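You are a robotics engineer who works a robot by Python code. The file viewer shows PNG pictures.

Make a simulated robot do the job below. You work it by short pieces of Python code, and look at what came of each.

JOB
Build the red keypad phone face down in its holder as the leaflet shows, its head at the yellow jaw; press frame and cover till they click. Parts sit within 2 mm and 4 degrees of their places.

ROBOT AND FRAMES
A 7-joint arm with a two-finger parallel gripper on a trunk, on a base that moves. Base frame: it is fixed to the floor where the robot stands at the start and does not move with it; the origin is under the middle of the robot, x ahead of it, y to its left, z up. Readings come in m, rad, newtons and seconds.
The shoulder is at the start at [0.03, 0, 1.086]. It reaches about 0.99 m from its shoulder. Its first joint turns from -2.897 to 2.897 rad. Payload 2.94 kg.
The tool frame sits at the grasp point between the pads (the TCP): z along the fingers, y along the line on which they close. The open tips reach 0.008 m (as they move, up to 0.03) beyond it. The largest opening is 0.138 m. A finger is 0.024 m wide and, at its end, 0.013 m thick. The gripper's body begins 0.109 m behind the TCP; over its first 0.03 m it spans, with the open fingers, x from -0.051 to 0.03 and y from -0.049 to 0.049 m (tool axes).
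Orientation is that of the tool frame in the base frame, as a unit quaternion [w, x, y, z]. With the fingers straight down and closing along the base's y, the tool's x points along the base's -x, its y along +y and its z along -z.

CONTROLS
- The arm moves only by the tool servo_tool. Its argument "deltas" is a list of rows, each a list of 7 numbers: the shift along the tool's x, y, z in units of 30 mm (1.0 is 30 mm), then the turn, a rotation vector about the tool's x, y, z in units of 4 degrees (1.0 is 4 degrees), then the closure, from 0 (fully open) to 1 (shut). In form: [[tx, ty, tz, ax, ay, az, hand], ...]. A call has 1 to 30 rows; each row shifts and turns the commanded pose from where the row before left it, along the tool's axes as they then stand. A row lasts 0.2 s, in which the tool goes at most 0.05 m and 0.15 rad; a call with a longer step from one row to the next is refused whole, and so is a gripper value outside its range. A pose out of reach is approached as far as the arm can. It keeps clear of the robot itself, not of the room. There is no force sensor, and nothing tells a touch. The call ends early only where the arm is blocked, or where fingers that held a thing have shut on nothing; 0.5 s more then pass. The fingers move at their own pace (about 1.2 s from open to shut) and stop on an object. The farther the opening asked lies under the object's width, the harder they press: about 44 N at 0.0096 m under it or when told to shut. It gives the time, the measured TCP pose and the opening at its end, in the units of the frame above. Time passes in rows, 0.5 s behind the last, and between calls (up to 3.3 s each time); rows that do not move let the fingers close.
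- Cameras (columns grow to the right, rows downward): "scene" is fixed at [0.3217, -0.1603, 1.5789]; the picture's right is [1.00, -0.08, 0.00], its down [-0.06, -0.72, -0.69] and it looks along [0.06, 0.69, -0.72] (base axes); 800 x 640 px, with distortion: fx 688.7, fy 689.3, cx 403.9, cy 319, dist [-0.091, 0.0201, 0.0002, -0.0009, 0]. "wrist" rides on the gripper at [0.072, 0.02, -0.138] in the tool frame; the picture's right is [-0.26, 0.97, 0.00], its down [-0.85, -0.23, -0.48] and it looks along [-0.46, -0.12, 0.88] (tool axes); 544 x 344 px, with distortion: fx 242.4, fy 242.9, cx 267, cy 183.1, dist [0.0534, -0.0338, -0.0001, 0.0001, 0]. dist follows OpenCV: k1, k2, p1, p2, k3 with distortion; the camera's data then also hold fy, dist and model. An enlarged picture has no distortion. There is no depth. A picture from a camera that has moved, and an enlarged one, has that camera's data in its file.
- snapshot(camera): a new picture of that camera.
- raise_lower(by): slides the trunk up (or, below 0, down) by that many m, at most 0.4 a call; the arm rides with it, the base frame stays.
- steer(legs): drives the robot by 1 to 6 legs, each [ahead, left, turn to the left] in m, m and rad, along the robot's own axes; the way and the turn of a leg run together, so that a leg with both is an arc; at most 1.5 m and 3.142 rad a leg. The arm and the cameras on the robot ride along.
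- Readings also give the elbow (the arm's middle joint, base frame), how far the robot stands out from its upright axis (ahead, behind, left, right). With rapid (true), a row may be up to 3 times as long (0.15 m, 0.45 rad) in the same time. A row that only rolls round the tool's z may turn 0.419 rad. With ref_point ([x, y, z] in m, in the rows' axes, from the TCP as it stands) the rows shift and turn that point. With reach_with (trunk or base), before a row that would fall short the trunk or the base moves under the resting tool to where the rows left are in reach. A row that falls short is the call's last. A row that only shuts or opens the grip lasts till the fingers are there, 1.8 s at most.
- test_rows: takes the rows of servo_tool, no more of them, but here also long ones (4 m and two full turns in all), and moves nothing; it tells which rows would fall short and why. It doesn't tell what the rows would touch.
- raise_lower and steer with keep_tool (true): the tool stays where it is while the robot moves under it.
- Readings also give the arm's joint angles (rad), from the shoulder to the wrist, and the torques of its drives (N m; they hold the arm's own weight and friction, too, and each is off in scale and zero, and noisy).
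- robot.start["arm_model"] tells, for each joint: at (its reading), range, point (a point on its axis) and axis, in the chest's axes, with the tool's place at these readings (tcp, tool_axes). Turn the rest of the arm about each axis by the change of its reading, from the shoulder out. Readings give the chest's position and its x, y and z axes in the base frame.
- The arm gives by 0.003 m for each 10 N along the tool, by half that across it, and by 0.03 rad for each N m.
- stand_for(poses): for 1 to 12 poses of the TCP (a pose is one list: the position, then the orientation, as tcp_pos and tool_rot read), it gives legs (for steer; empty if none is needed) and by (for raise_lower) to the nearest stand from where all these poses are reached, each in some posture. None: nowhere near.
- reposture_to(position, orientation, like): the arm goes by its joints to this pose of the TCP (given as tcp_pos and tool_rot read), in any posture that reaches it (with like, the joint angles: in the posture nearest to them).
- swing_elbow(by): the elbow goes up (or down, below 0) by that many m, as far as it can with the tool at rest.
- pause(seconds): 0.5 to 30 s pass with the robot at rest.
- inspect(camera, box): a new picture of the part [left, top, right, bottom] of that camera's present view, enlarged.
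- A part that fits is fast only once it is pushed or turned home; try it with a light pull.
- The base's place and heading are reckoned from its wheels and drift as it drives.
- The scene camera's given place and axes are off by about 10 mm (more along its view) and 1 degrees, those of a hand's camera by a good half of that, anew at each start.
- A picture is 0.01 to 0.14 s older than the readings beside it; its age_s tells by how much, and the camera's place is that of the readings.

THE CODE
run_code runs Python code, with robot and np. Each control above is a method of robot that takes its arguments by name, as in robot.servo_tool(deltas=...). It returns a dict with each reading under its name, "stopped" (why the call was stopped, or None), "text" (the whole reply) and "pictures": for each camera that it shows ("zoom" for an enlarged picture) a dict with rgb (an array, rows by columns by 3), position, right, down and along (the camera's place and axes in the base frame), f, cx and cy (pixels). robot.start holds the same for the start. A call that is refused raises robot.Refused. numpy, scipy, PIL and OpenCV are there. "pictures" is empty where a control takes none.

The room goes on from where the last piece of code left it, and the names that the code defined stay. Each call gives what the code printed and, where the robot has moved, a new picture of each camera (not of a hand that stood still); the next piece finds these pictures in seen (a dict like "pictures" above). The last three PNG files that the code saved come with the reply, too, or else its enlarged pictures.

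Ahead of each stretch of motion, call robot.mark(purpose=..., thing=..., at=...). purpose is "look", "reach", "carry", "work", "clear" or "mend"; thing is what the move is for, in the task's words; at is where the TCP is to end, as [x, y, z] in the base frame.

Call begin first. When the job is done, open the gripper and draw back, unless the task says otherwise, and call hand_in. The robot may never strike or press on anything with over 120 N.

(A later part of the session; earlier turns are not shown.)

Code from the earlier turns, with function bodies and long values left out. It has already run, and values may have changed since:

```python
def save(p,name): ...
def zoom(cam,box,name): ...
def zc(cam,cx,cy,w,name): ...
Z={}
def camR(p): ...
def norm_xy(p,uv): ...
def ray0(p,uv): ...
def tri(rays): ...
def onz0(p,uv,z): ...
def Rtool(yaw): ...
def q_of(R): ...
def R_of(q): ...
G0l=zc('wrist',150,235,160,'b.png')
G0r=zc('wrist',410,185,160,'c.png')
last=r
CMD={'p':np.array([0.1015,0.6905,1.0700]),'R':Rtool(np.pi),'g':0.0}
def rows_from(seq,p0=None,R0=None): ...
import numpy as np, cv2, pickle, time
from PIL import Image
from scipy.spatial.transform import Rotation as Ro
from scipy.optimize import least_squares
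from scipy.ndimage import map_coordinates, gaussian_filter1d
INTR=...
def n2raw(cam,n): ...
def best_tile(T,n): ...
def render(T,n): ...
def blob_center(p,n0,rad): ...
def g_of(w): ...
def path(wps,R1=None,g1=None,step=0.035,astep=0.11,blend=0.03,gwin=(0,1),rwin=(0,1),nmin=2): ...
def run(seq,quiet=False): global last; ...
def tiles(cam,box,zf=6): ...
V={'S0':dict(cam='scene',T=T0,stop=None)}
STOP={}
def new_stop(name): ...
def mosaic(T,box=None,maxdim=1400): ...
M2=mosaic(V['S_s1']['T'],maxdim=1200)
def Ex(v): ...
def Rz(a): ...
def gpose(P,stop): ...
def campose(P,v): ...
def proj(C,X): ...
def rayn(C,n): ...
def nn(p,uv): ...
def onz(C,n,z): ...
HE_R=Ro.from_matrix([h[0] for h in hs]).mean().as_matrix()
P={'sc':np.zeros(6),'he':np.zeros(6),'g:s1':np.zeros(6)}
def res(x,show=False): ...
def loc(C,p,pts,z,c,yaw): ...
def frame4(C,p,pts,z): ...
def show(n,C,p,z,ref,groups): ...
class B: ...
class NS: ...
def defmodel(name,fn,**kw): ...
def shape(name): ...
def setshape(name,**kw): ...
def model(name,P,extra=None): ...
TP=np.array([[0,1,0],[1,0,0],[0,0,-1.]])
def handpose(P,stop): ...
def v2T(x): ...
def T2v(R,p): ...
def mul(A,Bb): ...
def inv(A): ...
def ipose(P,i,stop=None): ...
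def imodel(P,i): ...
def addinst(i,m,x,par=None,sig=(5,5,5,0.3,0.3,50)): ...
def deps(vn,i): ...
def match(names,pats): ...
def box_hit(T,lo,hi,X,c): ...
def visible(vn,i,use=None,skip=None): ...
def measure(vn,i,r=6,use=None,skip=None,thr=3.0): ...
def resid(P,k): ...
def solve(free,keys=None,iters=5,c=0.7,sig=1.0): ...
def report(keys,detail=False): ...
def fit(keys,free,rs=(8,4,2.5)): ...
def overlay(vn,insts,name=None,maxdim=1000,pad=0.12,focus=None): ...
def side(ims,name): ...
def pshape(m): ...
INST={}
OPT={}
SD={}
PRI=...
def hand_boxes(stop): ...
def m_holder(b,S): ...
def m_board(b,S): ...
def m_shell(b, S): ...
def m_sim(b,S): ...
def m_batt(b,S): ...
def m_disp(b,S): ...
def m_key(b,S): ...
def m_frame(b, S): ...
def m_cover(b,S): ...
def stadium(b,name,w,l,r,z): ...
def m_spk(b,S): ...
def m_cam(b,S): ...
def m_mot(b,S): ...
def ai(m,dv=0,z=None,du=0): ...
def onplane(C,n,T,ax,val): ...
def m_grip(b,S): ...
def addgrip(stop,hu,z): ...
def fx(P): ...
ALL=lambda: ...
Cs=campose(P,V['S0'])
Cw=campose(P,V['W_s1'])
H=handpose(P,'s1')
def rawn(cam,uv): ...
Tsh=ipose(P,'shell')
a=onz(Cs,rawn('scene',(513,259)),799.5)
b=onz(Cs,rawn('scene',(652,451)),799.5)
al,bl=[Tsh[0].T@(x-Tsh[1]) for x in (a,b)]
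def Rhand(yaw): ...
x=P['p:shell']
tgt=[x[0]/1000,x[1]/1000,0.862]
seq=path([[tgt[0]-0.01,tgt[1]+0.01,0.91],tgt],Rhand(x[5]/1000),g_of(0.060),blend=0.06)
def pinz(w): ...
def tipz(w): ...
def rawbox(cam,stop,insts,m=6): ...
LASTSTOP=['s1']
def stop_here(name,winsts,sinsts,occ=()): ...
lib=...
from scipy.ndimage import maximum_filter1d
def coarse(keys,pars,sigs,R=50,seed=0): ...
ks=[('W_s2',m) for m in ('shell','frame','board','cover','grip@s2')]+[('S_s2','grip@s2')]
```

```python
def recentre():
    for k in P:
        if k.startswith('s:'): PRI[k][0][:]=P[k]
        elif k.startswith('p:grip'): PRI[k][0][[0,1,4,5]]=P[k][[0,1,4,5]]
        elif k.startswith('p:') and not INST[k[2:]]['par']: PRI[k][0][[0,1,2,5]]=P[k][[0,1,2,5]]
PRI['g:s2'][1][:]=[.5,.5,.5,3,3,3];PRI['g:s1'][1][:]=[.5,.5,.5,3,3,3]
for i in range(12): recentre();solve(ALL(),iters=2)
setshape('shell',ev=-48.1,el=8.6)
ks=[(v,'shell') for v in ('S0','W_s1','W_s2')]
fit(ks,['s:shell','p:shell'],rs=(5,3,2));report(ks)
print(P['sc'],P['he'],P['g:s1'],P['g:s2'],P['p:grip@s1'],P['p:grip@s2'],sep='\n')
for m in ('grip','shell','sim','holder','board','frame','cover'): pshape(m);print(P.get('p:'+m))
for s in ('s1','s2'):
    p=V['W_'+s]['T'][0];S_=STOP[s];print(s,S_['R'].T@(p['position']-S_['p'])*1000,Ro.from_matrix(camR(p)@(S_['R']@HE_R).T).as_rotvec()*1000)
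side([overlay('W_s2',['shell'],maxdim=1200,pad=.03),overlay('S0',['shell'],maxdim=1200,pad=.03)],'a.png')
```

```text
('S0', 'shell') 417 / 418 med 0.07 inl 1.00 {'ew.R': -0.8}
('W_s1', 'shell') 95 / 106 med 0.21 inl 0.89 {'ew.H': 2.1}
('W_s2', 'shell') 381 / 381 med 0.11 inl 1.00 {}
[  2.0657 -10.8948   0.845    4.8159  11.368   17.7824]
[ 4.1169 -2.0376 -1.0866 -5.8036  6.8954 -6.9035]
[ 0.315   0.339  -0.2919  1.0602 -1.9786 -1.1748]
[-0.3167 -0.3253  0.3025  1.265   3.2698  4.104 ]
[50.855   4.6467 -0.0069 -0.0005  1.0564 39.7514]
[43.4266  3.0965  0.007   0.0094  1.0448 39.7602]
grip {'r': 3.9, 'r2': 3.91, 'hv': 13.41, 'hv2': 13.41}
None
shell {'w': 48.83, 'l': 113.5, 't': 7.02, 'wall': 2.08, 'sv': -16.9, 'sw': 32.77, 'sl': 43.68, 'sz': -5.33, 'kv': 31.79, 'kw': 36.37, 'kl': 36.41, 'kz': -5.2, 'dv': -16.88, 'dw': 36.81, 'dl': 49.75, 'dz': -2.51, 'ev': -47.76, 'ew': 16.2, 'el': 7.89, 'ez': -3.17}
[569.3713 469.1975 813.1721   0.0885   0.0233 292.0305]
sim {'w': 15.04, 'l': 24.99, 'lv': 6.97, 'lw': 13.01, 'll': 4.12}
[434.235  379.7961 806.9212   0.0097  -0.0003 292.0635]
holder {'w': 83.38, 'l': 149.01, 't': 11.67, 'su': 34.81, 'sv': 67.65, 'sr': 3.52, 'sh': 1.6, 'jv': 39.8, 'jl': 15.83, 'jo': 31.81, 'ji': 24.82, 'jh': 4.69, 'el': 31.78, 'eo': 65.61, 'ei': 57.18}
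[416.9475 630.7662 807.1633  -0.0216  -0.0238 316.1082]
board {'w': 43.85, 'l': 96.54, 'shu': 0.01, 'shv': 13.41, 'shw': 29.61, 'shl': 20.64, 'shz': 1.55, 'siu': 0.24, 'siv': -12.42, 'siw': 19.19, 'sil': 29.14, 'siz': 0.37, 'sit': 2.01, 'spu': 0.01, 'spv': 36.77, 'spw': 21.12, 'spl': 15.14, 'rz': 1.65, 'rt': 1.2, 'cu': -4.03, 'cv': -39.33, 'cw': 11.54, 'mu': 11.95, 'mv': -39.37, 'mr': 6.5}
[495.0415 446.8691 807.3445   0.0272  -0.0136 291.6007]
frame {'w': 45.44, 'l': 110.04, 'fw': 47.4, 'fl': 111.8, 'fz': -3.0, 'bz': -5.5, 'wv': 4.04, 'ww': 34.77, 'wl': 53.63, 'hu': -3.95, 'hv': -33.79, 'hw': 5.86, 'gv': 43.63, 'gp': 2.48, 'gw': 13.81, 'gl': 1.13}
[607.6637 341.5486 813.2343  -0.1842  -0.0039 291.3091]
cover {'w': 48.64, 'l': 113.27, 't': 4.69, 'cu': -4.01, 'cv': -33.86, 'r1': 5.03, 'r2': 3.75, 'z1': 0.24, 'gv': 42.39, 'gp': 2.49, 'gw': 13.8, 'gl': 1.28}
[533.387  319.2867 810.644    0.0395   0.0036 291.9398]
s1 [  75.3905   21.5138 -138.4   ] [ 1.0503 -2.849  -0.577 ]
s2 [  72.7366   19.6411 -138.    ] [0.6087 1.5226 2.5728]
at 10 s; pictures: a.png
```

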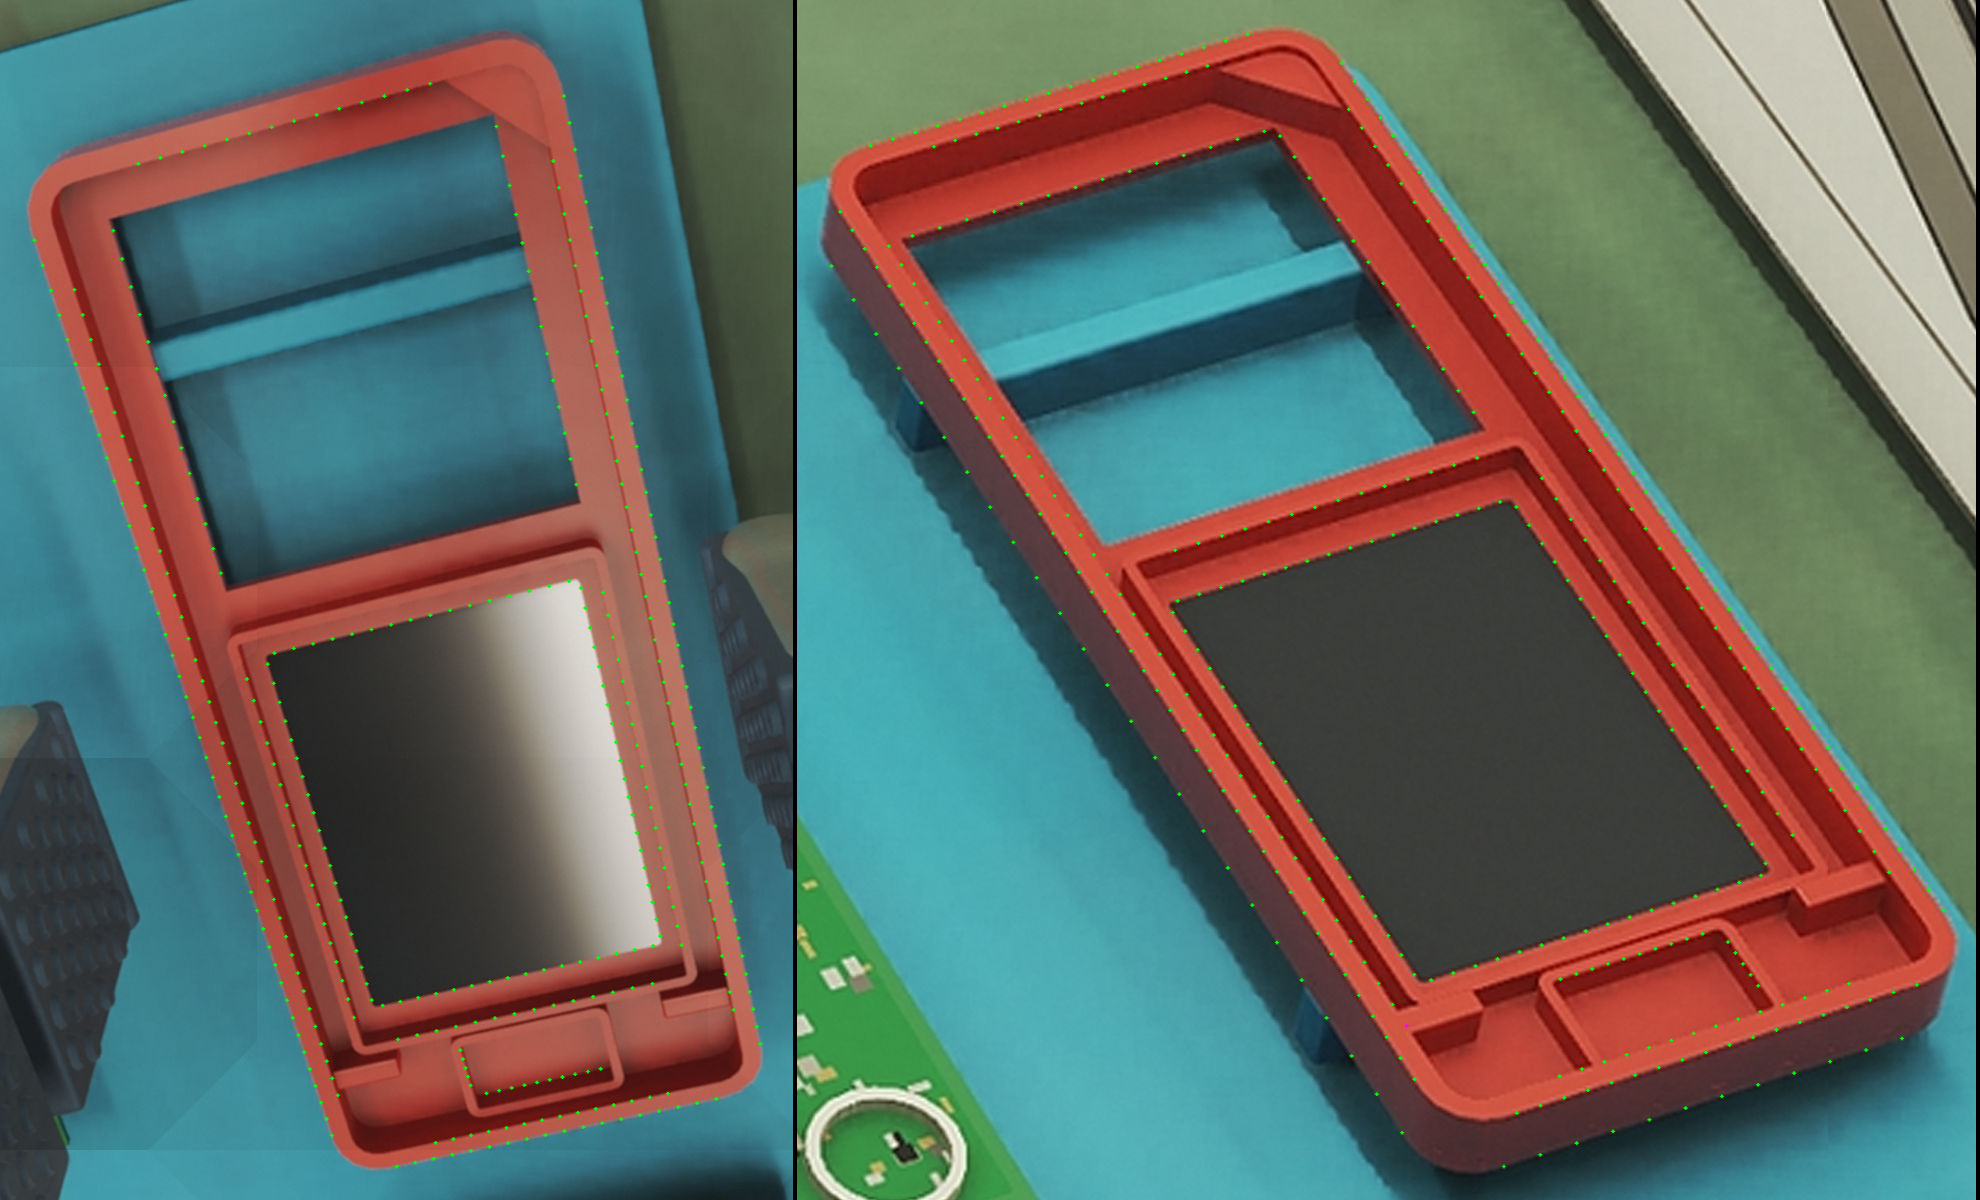

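```python
setshape('frame',gv=42.39,gl=1.28)
ks=[(v,'frame') for v in ('S0','W_s1','W_s2')];fit(ks,['s:frame','p:frame'],rs=(2,2));report(ks)
def ortho(vn,i,z,box,s=30,grid=True):
    v=V[vn];R,p=ipose(P,i,v['stop']);C=campose(P,v)
    us=np.arange(box[0],box[2],1/s);vs=np.arange(box[3],box[1],-1/s);U,Vv=np.meshgrid(us,vs)
    im=render(v['T'],proj(C,np.dstack([U,Vv,U*0+z])@R.T+p))
    if grid:
        for u in range(int(np.ceil(box[0])),int(box[2])+1):
            x=int(round((u-box[0])*s))
            for w in range(int(np.ceil(box[1])),int(box[3])+1):
                y=int(round((box[3]-w)*s))
                if s>=20 or (u%2==0 and w%2==0): cv2.circle(im,(x,y),2 if (u%5==0 and w%5==0) else 1,(0,255,255) if (u%5==0 or w%5==0) else (255,255,0),-1)
            if u%5==0: cv2.putText(im,str(u),(x-8,14),0,0.5,(255,255,255),1,cv2.LINE_AA)
        for w in range(int(np.ceil(box[1])),int(box[3])+1):
            if w%5==0: cv2.putText(im,str(w),(2,int((box[3]-w)*s)+5),0,0.5,(255,255,255),1,cv2.LINE_AA)
    return im
Image.fromarray(np.vstack([ortho(v,'shell',-2.5,[-25,-58,25,-36]) for v in ('S0','W_s2')])).save('a.png')
Cs=campose(P,V['S0'])
for m,k,u,z in [('spk','small1',(317,160),811.6),('cam','small1',(478.5,470),810.7),('ear','small2',(489,490),810.3),('mot','small2',(304,142),810.5)]:
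    P['p:'+m][:3]=onz(Cs,nn(Z[k],u),z);P['p:'+m][5]=292
recentre()
V['W_s2']['T']+=tiles('wrist',[115,215,185,290])
ks=[('S0',m) for m in ('spk','cam','ear','mot')]+[('W_s1','spk'),('W_s2','spk'),('W_s2','sim')]
fit(ks,[a+m for a in ('p:','s:') for m in ('spk','cam','ear','mot','sim')],rs=(4,3,2));report(ks)
for m in ('spk','cam','ear','mot','sim','disp','key','batt'): pshape(m);print(P['p:'+m])
side([overlay('S0',[m],maxdim=450,pad=.4) for m in ('spk','cam','ear','mot')],'b.png')
side([overlay('S0',['key'],maxdim=800,pad=.1),overlay('W_s2',['spk'],maxdim=500,pad=.4),overlay('W_s1',['spk'],maxdim=500,pad=.4)],'c.png')
```

```text
('S0', 'frame') 282 / 282 med 0.06 inl 0.99 {}
('W_s1', 'frame') 104 / 136 med 0.24 inl 0.99 {'win.R': -0.8}
('W_s2', 'frame') 281 / 282 med 0.10 inl 1.00 {}
('S0', 'spk') 68 / 68 med 0.08 inl 1.00 {}
('S0', 'cam') 68 / 68 med 0.06 inl 1.00 {}
('S0', 'ear') 68 / 68 med 0.04 inl 1.00 {}
('S0', 'mot') 68 / 68 med 0.04 inl 1.00 {}
('W_s1', 'spk') 62 / 62 med 0.38 inl 0.87 {'pad.H': -1.4}
('W_s2', 'spk') 64 / 68 med 0.15 inl 0.95 {'bot.R': 1.2}
('W_s2', 'sim') 56 / 56 med 0.10 inl 1.00 {'lab.L': 0.8}
spk {'pw': 12.94, 'pl': 8.02, 'pr': 3.15, 'w': 17.15, 'l': 11.09, 't': 4.51}
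[449.9245 327.3073 811.2608   0.0012  -0.0029 292.5331]
cam {'w': 8.2, 't': 4.42, 'r': 1.72, 'h': 1.13}
[464.2319 279.645  810.8632   0.0003   0.0016 291.2085]
ear {'pw': 9.94, 'pl': 4.99, 'pr': 2.06, 'w': 14.6, 'l': 7.62, 't': 3.58}
[492.7472 184.405  810.611    0.0001   0.0002 292.5222]
mot {'r': 5.02, 'ri': 3.58, 't': 3.9}
[478.451  231.9315 810.624    0.0001  -0.0004 292.    ]
sim {'w': 15.05, 'l': 24.96, 'lv': 6.96, 'lw': 13.0, 'll': 4.11}
[434.2076 379.7335 807.0193   0.011    0.0033 291.3968]
disp {'w': 35.32, 'l': 48.24, 't': 2.72, 'ov': 7.77, 'ow': 17.94, 'oz': 0.27, 'yv': 10.4, 'yw': 16.0, 'yl': 3.1, 'yz': 0.2}
[564.1133 209.2442 813.7366  -0.0017  -0.0003 292.1485]
key {'w': 43.2, 'l': 42.58, 't': 0.0, 'c': 7.42, 'dv': -14.35, 'dr': 4.95, 'dz': 1.38}
[637.9261 231.3709 814.0422  -0.004    0.0028 291.6984]
batt {'w': 33.41, 'l': 52.26, 'bu': 11.1, 'bv': 1.96, 'bw': 9.46, 'bl': 43.6, 'kv': -22.79}
[413.3373 449.3369 811.66     0.0411  -0.0025 292.0371]
at 10 s; pictures: a.png, b.png, c.png
```

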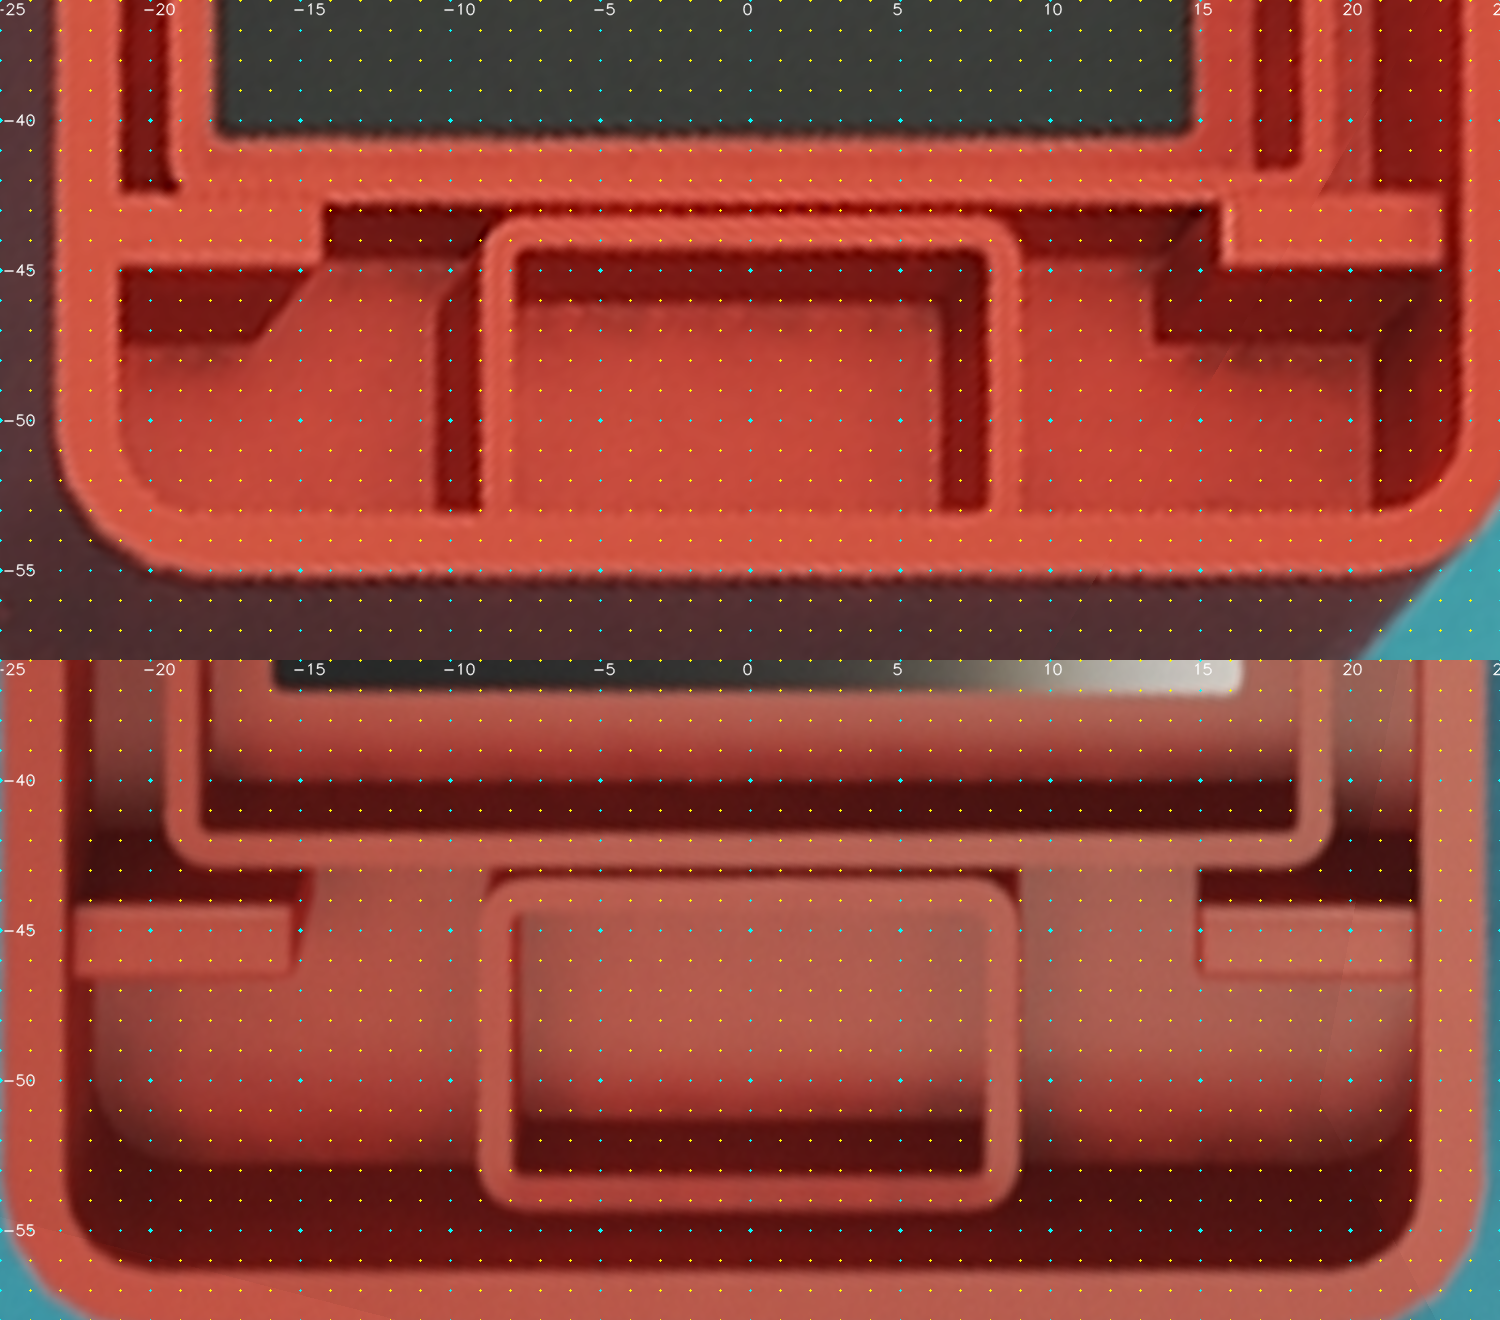

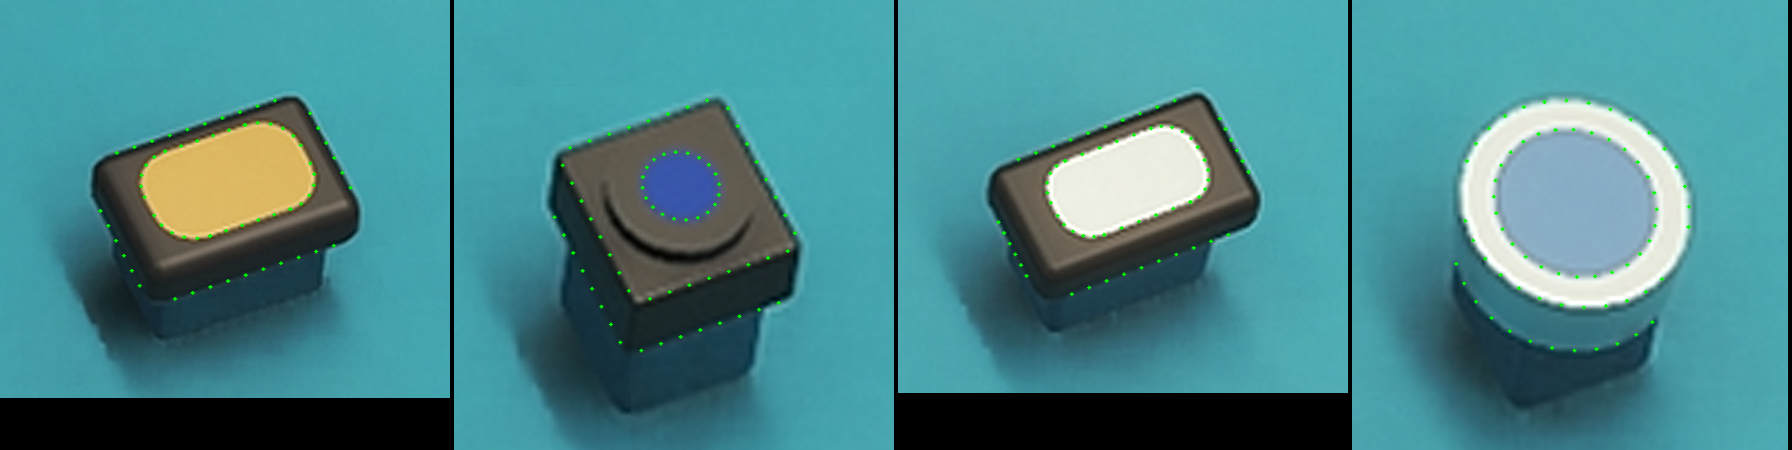

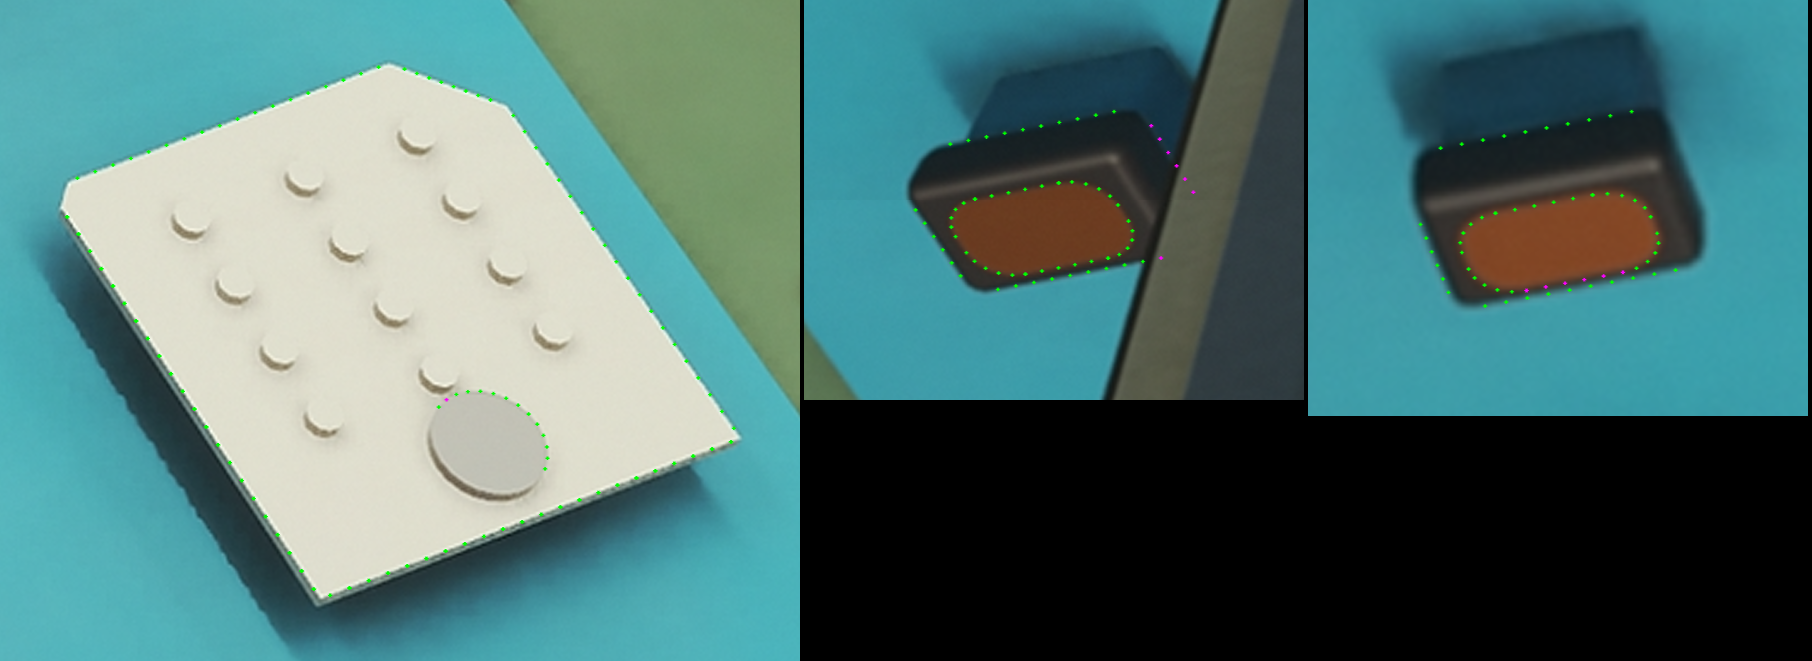

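```python
setshape('shell',ev=-48.7,el=8.9,ew=15.9,ez=-2.5)
ks=[(v,'shell') for v in ('S0','W_s1','W_s2')];fit(ks,['s:shell','p:shell'],rs=(2,2));report(ks);pshape('shell')
Cs=campose(P,V['S0']);Cw=campose(P,V['W_s1']);H=handpose(P,'s1')
o=np.array([onplane(Cw,nn(p,u),H,1,13.41) for p,u in [(G0l,(190.5,128.5)),(G0r,(318.5,66.5))]]);print(o)
for u,v in [((680,1059),-12),((633,988),12),((333,1143),-12)]: print('stip',onplane(Cs,nn(M2,u),H,1,v))
OPEN=(np.abs(o[:,0]).mean(),o[:,2].mean())
def fitlink(stops):
    global LK
    d=np.array([OPEN]+[P['p:grip@'+s][:2] for s in stops])
    s=least_squares(lambda x:(x[0]+x[1]-np.sqrt(x[1]**2-(d[:,0]-x[2])**2)-d[:,1])*np.r_[0.1,np.ones(len(stops))],[2.5,56,36]);LK=s.x;print('link',LK,s.fun.round(2))
fitlink(['s1','s2'])
GM=[1.05,39.76];HU=13.5;TIP=36.0
def pinz(w): return LK[0]+LK[1]-np.sqrt(LK[1]**2-(w/2+HU-LK[2])**2)
def tipz(w): return TIP-pinz(w)
def stop_here(name,winsts,sinsts,occ=()):
    new_stop(name);w=last['gripper_width']*1000
    P['g:'+name]=P['g:'+LASTSTOP[0]].copy();PRI['g:'+name]=(np.zeros(6),np.array([.8,.8,.8,4,4,4.]));LASTSTOP[0]=name
    addgrip(name,w/2+HU,pinz(w));g='grip@'+name
    V['W_'+name]=dict(cam='wrist',stop=name,occ=list(occ),T=tiles('wrist',rawbox('wrist',name,list(winsts)+[g],8)))
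    V['S_'+name]=dict(cam='scene',stop=name,occ=list(occ),T=tiles('scene',rawbox('scene',name,list(sinsts)+[g],6)))
def cmd_for(Hd,gain=1.0):
    e=P['g:'+LASTSTOP[0]]*gain
    return (Hd[1]-e[:3])/1000, Ex(-e[3:]*1e-3)@Hd[0]@TP
print([(w,round(tipz(w),2)) for w in (8,15,25,35,44,49,60)])
Hd=mul(ipose(P,'shell'),(np.eye(3),np.array([0,0,-5.0+tipz(48.8)])))
p,R=cmd_for(Hd);print(p)
robot.mark(purpose='reach',thing='red front shell',at=[float(x) for x in p])
seq=path([p+[0,0,0.010],p],R,step=0.008,blend=0.008);seq+=[(p,R,CMD['g']),(p,R,g_of(0.045))]
r=run(seq)
addinst('shell@h','shell',T2v(*mul(inv(Hd),ipose(P,'shell'))),par='hand',sig=(2,2,2,20,20,20))
stop_here('s3',['shell@h','frame'],['shell@h'])
ks=[('W_s3',m) for m in ('shell@h','frame','board','cover','grip@s3')]+[('S_s3','grip@s3'),('S_s3','shell@h')]
OPT[('W_s3','frame')]=(None,['fl','bot']);V['W_s3']['occ']=['shell@h']
print(coarse(ks,['g:s3','p:shell@h'],[[.6,.6,.6,3,3,3],[.5,.5,.5,3,3,3]]))
fit(ks,['g:s3','p:grip@s3','p:shell@h'],rs=(6,3,2));report(ks)
print(P['g:s3'],P['p:grip@s3'],P['p:shell@h'],T2v(*mul(inv(ipose(P,'shell')),ipose(P,'shell@h','s3'))),sep='\n')
side([overlay('W_s3',['shell@h','grip@s3'],maxdim=900,pad=.03),overlay('S_s3',['shell@h','grip@s3'],maxdim=900,pad=.03)],'a.png')
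```

```text
('S0', 'shell') 417 / 418 med 0.07 inl 1.00 {}
('W_s1', 'shell') 96 / 107 med 0.16 inl 1.00 {}
('W_s2', 'shell') 381 / 381 med 0.11 inl 1.00 {}
shell {'w': 48.83, 'l': 113.5, 't': 7.02, 'wall': 2.08, 'sv': -16.9, 'sw': 32.77, 'sl': 43.68, 'sz': -5.32, 'kv': 31.79, 'kw': 36.36, 'kl': 36.41, 'kz': -5.2, 'dv': -16.88, 'dw': 36.81, 'dl': 49.75, 'dz': -2.51, 'ev': -48.73, 'ew': 15.84, 'el': 8.77, 'ez': -2.36}
[[-81.7555  13.41    24.3972]
 [ 82.0911  13.41    24.515 ]]
stip [ 37.9425 -12.     -31.7557]
stip [ 37.8598  12.     -31.2457]
stip [-37.2915 -12.     -31.7456]
link [ 2.4468 62.1783 34.4618] [ 0. -0.  0.]
[(8, np.float64(31.19)), (15, np.float64(32.08)), (25, np.float64(32.97)), (35, np.float64(33.46)), (44, np.float64(33.54)), (49, np.float64(33.45)), (60, np.float64(32.89))]
[0.5697 0.4695 0.8413]
t 11.9 stopped None cmd [569.688  469.5204 841.3282] read-cmd mm [ 0.41  0.48 -0.93] mrad [ 3.2 -0.8 -1.2] w 0.0489
 q [-0.202, 0.784, 0.248, 1.534, -0.234, 0.848, 1.822] tau [0.3, -18.87, 1.18, -8.23, -0.01, -0.05, -0.1] chest [0.0188, 0.2654, 1.0857]
(np.float64(4.426595920669003), array([ 0.251 ,  0.5561,  0.0908,  1.4361, -3.677 , -3.022 ,  0.0368, -0.5643,  0.2147,  0.3802,  0.4091,  0.1269]))
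('W_s3', 'shell@h') 353 / 353 med 0.14 inl 1.00 {}
('W_s3', 'frame') 237 / 237 med 0.15 inl 1.00 {}
('W_s3', 'board') 7 / 19 med 0.20 inl 1.00 {}
('W_s3', 'cover') 110 / 123 med 0.13 inl 0.98 {}
('W_s3', 'grip@s3') 87 / 96 med 0.23 inl 0.97 {}
('S_s3', 'grip@s3') 94 / 96 med 0.11 inl 0.97 {}
('S_s3', 'shell@h') 279 / 280 med 0.08 inl 1.00 {}
[-0.005   0.333   0.3189  2.3844 -3.4309 -0.3885]
[37.8573  2.5384  0.0108 -0.0073  1.0019 39.7515]
[  0.0506  -0.6759 -28.3541   0.2109   7.3387   0.3381]
[ 0.7265 -0.16    0.1219 -0.6249  0.6005 -4.1623]
at 12 s; pictures: scene, wrist, a.png
```

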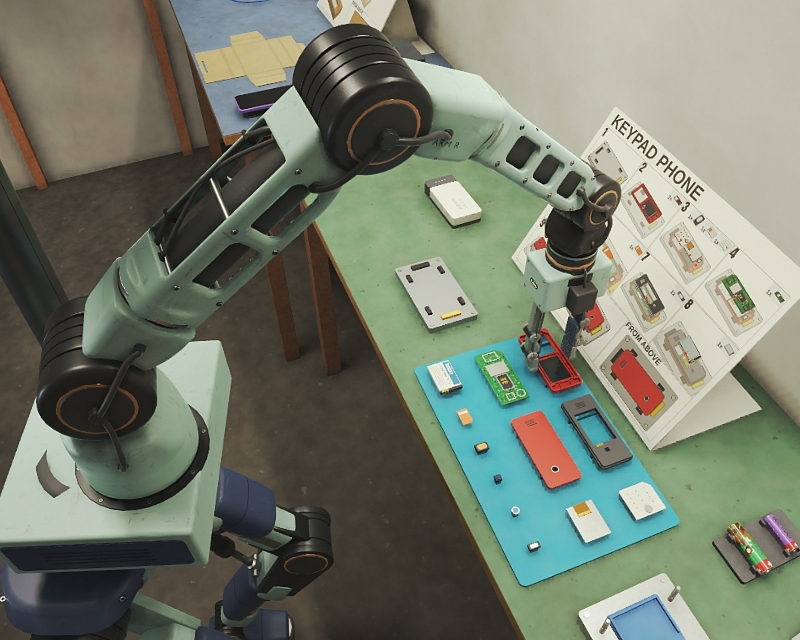

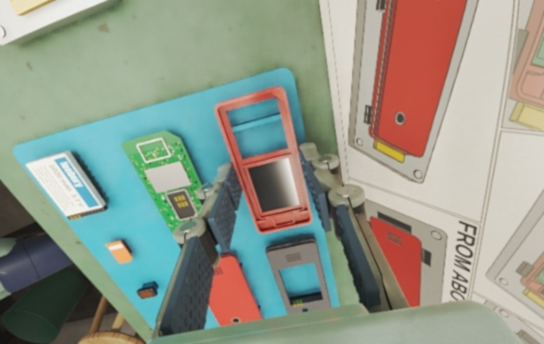

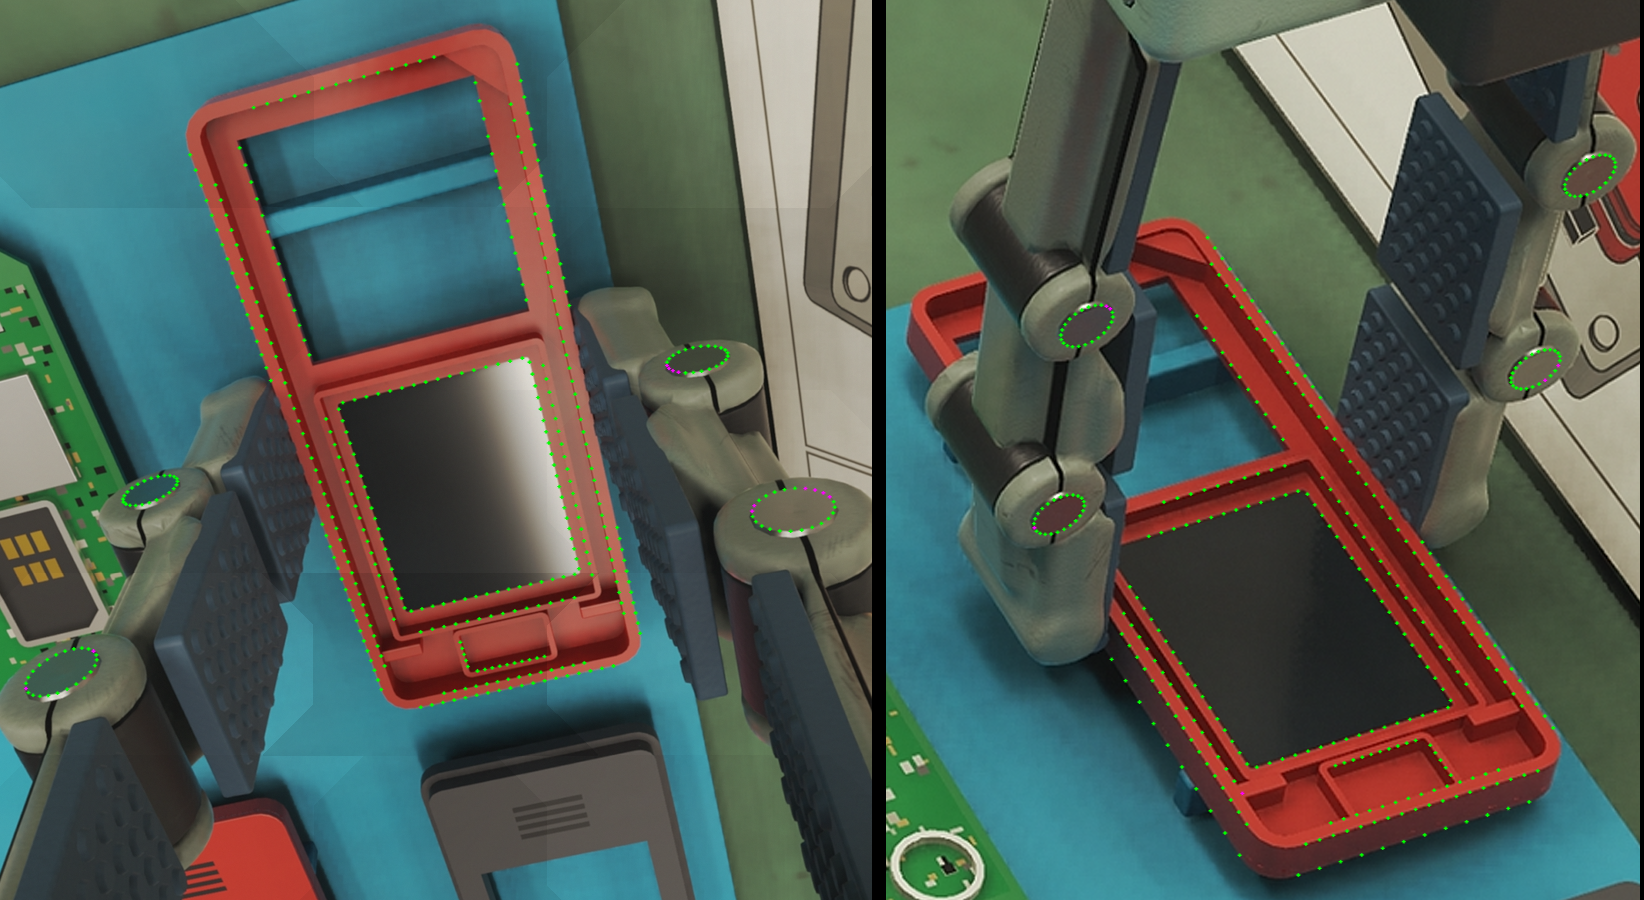

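```python
fitlink(['s1','s2','s3'])
def Tr(x=0,y=0,z=0,yaw=0): return (Rz(yaw),np.array([x,y,z],float))
def hand_for(inst,Tgoal,level=True):
    # hand pose that puts the held part at Tgoal
    return mul(Tgoal,inv(v2T(P['p:'+inst])))
def rel(inst,Tgoal,stop=None): return T2v(*mul(inv(Tgoal),ipose(P,inst,stop or LASTSTOP[0])))
DEF={'frame':(None,['fl','bot']),'batt':(None,['blk']),'key':(None,['bot'])}
def track(name,stat,held=None,sstat=(),free=(),occ=(),img=True,wextra=(),focus=None):
    hl=[held] if held else []
    stop_here(name,list(stat)+hl,hl+list(sstat),list(occ)+hl);g='grip@'+name
    ks=[('W_'+name,m) for m in list(stat)+list(wextra)+hl+[g]]+[('S_'+name,m) for m in hl+list(sstat)+[g]]
    for k in ks:
        if k[1] in DEF: OPT[k]=DEF[k[1]]
        elif INST[k[1]]['m'] in DEF: OPT[k]=DEF[INST[k[1]]['m']]
    coarse([k for k in ks if k[1]!=held],['g:'+name],[[.7,.7,.7,4,4,4]])
    fit([k for k in ks if k[1]!=held and k[1] not in free],['g:'+name,'p:'+g],rs=(5,3))
    for h in hl+list(free): coarse([k for k in ks if k[1]==h],['p:'+h],[np.minimum([.7,.7,.7,15,15,15],PRI['p:'+h][1])])
    fit(ks,['g:'+name,'p:'+g]+['p:'+h for h in hl+list(free)],rs=(5,3,2));report(ks)
    print('hand err',P['g:'+name],'sd',SD['g:'+name].round(2),'\ngrip',P['p:'+g],'w',2*(P['p:'+g][0]-HU))
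    for h in hl+list(free): print(h,P['p:'+h],'sd',SD['p:'+h].round(2))
    if img: side([overlay('W_'+name,list(stat)+hl+[g],maxdim=900,pad=.15,focus=focus or (hl+list(stat)[:1])),overlay('S_'+name,hl+list(sstat)+[g],maxdim=900,pad=.15,focus=focus)],'a.png')
    return ks
def rehold(old,new):
    addinst(new,INST[old]['m'],P['p:'+old],par='hand',sig=(2,2,2,40,40,40 if INST[old]['m']!='mot' else .01))
G=mul(ipose(P,'holder'),Tr(z=7.02))
p,R=cmd_for(hand_for('shell@h',mul(G,Tr(z=6.5))),gain=0)
robot.mark(purpose='carry',thing='red front shell',at=[float(x) for x in p-[0,0,0.0065]])
seq=path([CMD['p']+[0,0,0.035],p+[0,0,0.028],p],R,step=0.025,blend=0.02)
r=run(seq)
rehold('shell@h','shell@h2')
ks=track('s4',['holder'],'shell@h2',wextra=['batt','board'])
print('rel',rel('shell@h2',G))
```

```text
link [ 2.4455 62.1933 34.4542] [-0.  0. -0.  0.]
t 15.8 stopped None cmd [416.4887 631.3345 849.0361] read-cmd mm [ 1.21  1.67 -1.94] mrad [-2.8  2.7 -4.8] w 0.0489
 q [-0.578, 0.686, 0.276, 1.702, -0.25, 0.787, 2.231] tau [0.44, -17.4, 1.06, -8.07, 0.02, -0.02, -0.08] chest [0.0183, 0.2654, 1.0859]
('W_s4', 'holder') 187 / 187 med 0.16 inl 0.99 {}
('W_s4', 'batt') none
('W_s4', 'board') none
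('W_s4', 'shell@h2') 353 / 353 med 0.20 inl 1.00 {'kw.R': -0.8}
('W_s4', 'grip@s4') 92 / 96 med 0.22 inl 0.95 {}
('S_s4', 'shell@h2') 306 / 307 med 0.10 inl 1.00 {}
('S_s4', 'grip@s4') 93 / 96 med 0.25 inl 0.98 {}
hand err [ 0.6743 -0.466   0.0737 -1.875   3.1723 -2.9409] sd [0.03 0.03 0.04 0.66 0.61 0.29] 
grip [37.7961  2.5239  0.0188 -0.0013  1.0011 39.7782] w 48.59212316613363
shell@h2 [  0.0404  -0.6922 -28.4701  -1.0481   6.2572   0.4136] sd [0.01 0.02 0.04 0.72 1.68 0.3 ]
rel [ 0.3821 -0.6921  6.4574 -2.0606  2.5154 -2.867 ]
at 16 s; pictures: scene, wrist, a.png
```

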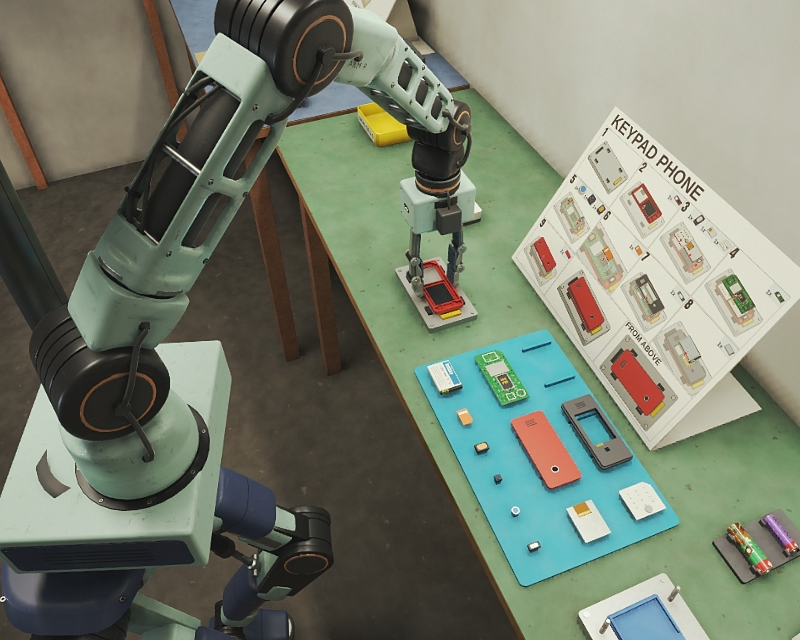

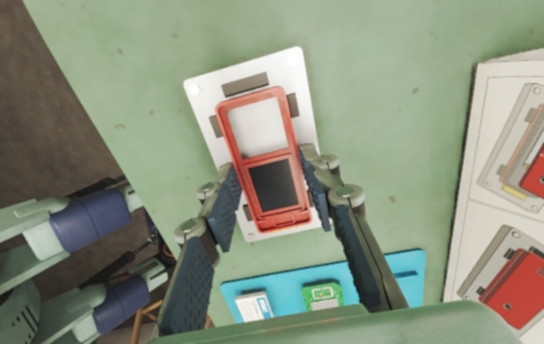

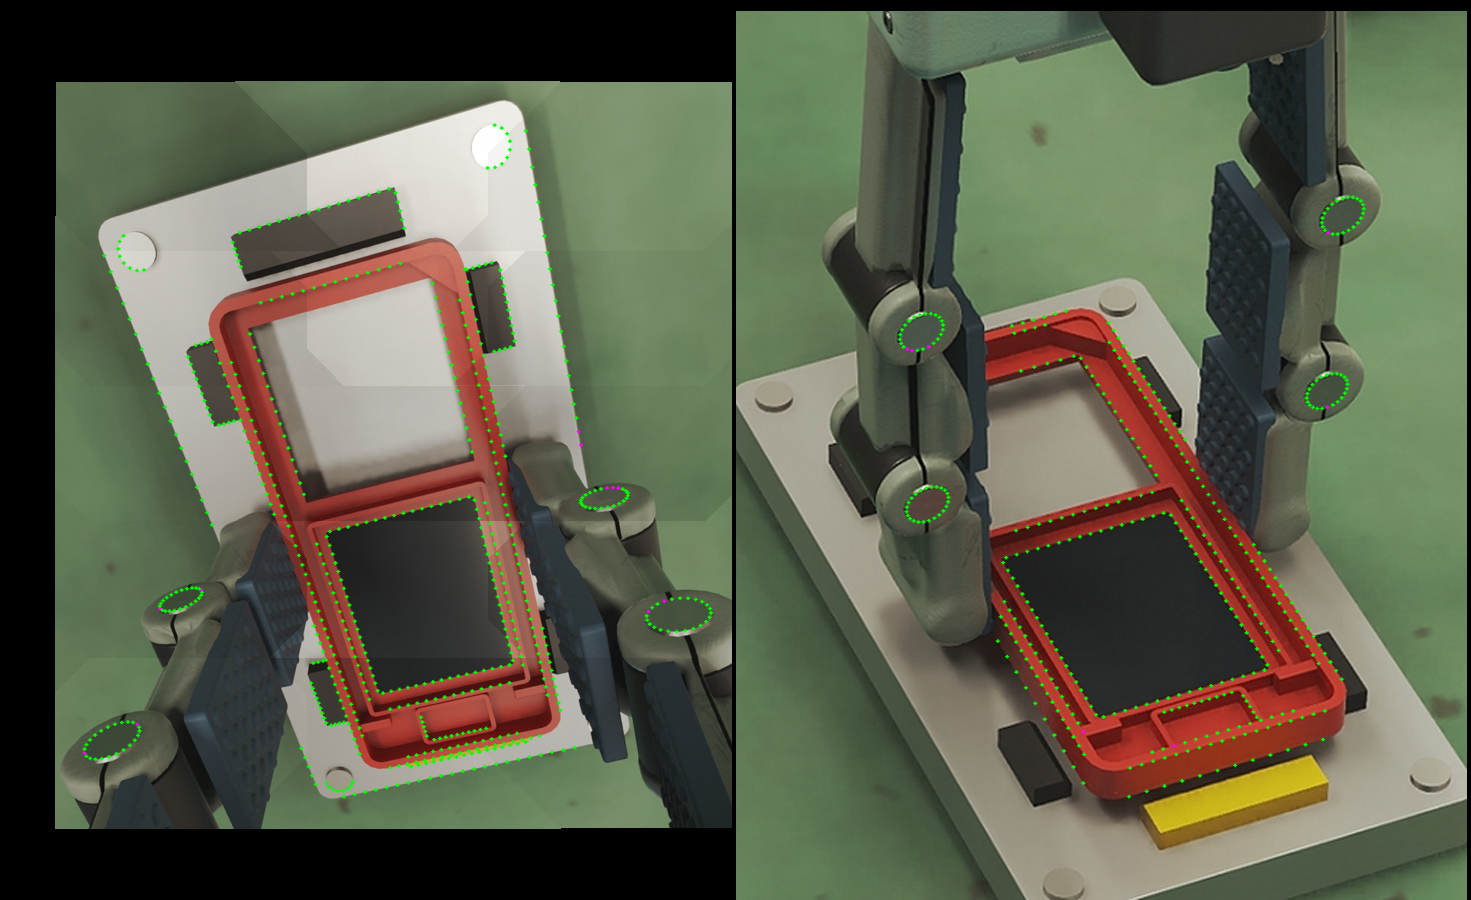

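```python
def glob(n=3):
    t=time.time()
    for i in range(n): recentre();solve(ALL(),iters=1)
    print('sc',P['sc'],'he',P['he'],'sim',round(shape('sim')['l'],3),'shell',round(shape('shell')['l'],3),'%.1fs'%(time.time()-t))
glob();G=mul(ipose(P,'holder'),Tr(z=7.02));print('rel',rel('shell@h2',G))
for s in STOP: print(s,P['g:'+s])
def delta_to(inst,Tgoal,yaw=False):
    # command that moves the held part's origin to the goal's, keeping tilt (and yaw unless asked)
    T=ipose(P,inst,LASTSTOP[0]);H=handpose(P,LASTSTOP[0]);dy=-rel(inst,Tgoal)[5]*1e-3 if yaw else 0
    d=Tgoal[1]-(H[1]+Rz(dy)@(T[1]-H[1]))
    return CMD['p']+d/1000,Rz(dy)@CMD['R']
def down_to(p,R,n=4,lat=1,hold=1):
    p0=CMD['p'].copy();R0=CMD['R'];rv=Ro.from_matrix(R0.T@R).as_rotvec();seq=[]
    for k in range(1,n+1):
        s=(1-np.cos(np.pi*k/n))/2;l=min(1,k/lat)
        seq.append((np.r_[p0[:2]+(p[:2]-p0[:2])*l,p0[2]+(p[2]-p0[2])*s],R0@Ex(rv*l),CMD['g']))
    return seq+[seq[-1]]*hold
p,R=delta_to('shell@h2',mul(G,Tr(z=0.3)))
robot.mark(purpose='carry',thing='red front shell',at=[float(x) for x in p])
r=run(down_to(p,R,5,hold=0))
rehold('shell@h2','shell@h3')
ks=track('s5',['holder'],'shell@h3',img=False)
print('rel',rel('shell@h3',G))
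Image.new('RGB',(8,8)).save('a.png')
```

```text
sc [  2.4698 -11.7585   1.541    4.7805  11.6682  18.4209] he [ 4.2662 -2.0815 -1.1442 -6.1449  6.6732 -7.0003] sim 24.982 shell 113.604 0.5s
rel [ 0.3951 -0.6889  6.4597 -1.8526  2.4595 -2.7709]
s1 [ 0.1316  0.4983 -0.3354  0.3366 -1.2987 -0.6496]
s2 [-0.312  -0.4107  0.2454  1.2487  3.3069  4.5898]
s3 [ 0.0143  0.2529  0.2539  2.4018 -3.3302  0.0738]
s4 [ 0.4399 -0.4304 -0.0189 -1.7204  3.3537 -2.3082]
t 17.0 stopped None cmd [415.8987 631.8663 842.8764] read-cmd mm [0.6  1.53 0.62] mrad [ 0.   3.1 -4.8] w 0.0489
 q [-0.583, 0.695, 0.271, 1.703, -0.251, 0.775, 2.234] tau [0.06, -17.11, 0.79, -7.73, -0.12, -0.23, -0.03] chest [0.0183, 0.2653, 1.0859]
('W_s5', 'holder') 195 / 195 med 0.14 inl 1.00 {}
('W_s5', 'shell@h3') 351 / 351 med 0.12 inl 1.00 {}
('W_s5', 'grip@s5') 86 / 96 med 0.24 inl 0.97 {}
('S_s5', 'shell@h3') 303 / 307 med 0.07 inl 0.98 {'bot.H': 1.8}
('S_s5', 'grip@s5') 93 / 96 med 0.11 inl 0.96 {}
hand err [ 0.6467 -0.0349  1.1432 -1.8627  3.7065 -2.292 ] sd [0.03 0.02 0.04 0.59 0.61 0.26] 
grip [37.846   2.4414  0.0009  0.0185  0.9988 39.8119] w 48.69192515166344
shell@h3 [  0.052   -0.657  -28.5172  -0.127    5.571    0.6335] sd [0.01 0.02 0.04 0.7  1.63 0.29]
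rel [ 0.316   0.3173  1.5261 -1.0206  2.3281 -2.5817]
at 17 s; pictures: scene, wrist, a.png
```

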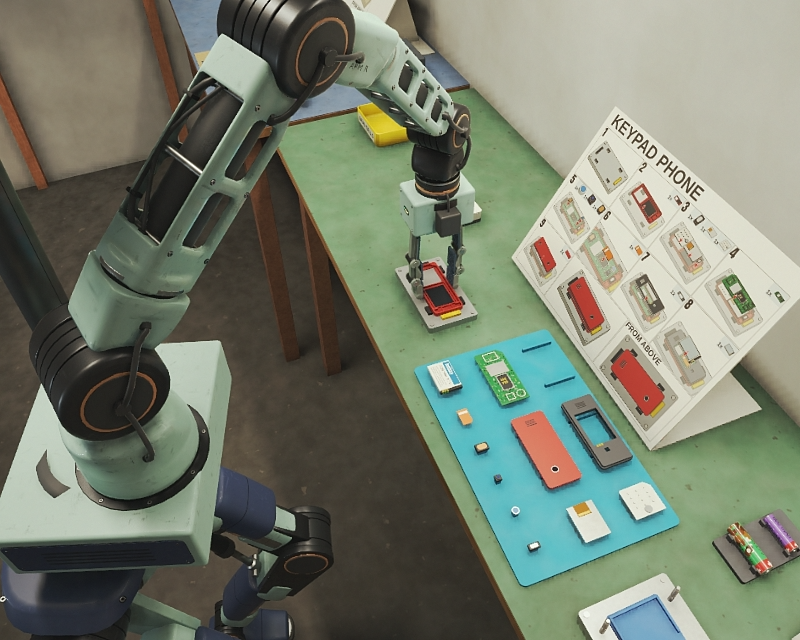

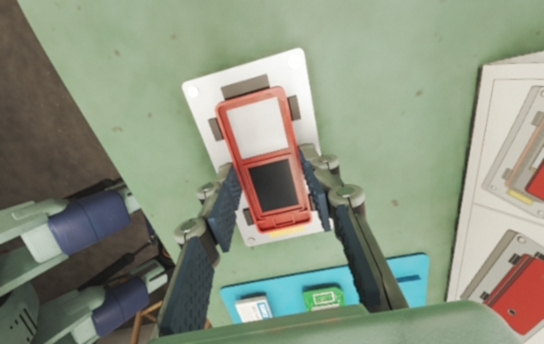

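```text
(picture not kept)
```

```python
def wait(s):
    global last
    r=robot.pause(seconds=s);last=r
    dR=Ro.from_matrix(R_of(r['tool_rot'])@CMD['R'].T).as_rotvec()
    print('t',r['time'],'read-cmd mm',((np.array(r['tcp_pos'])-CMD['p'])*1000).round(2),'mrad',(dR*1000).round(1),'w',r['gripper_width'],r['joint angles'],r['joint torques'])
def blank(): Image.new('RGB',(8,8)).save('a.png')
wait(1.0)
rehold('shell@h3','shell@h4')
ks=track('s6',['holder'],'shell@h4',img=False)
print('rel',rel('shell@h4',G));blank()
```

```text
t 18.0 read-cmd mm [0.6  1.43 0.52] mrad [ 0.   3.1 -4.8] w 0.0489 [-0.583, 0.695, 0.271, 1.703, -0.251, 0.775, 2.234] [0.25, -17.49, 1.09, -7.91, -0.04, -0.08, -0.04]
('W_s6', 'holder') 195 / 195 med 0.10 inl 1.00 {}
('W_s6', 'shell@h4') 351 / 351 med 0.12 inl 1.00 {}
('W_s6', 'grip@s6') 91 / 96 med 0.20 inl 0.91 {}
('S_s6', 'shell@h4') 301 / 307 med 0.06 inl 0.99 {}
('S_s6', 'grip@s6') 90 / 96 med 0.17 inl 0.99 {}
hand err [ 0.6349 -0.0542  0.6664 -1.4672  3.5217 -2.2843] sd [0.03 0.02 0.04 0.59 0.62 0.26] 
grip [37.8576  2.454   0.0048  0.022   0.9895 39.8182] w 48.71516804492755
shell@h4 [  0.0508  -0.6633 -28.5348  -0.4751   6.1517   0.6023] sd [0.01 0.02 0.04 0.7  1.63 0.3 ]
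rel [ 0.3062  0.3054  1.0315 -1.0498  2.6105 -2.6063]
at 18 s; pictures: scene, wrist, a.png
```

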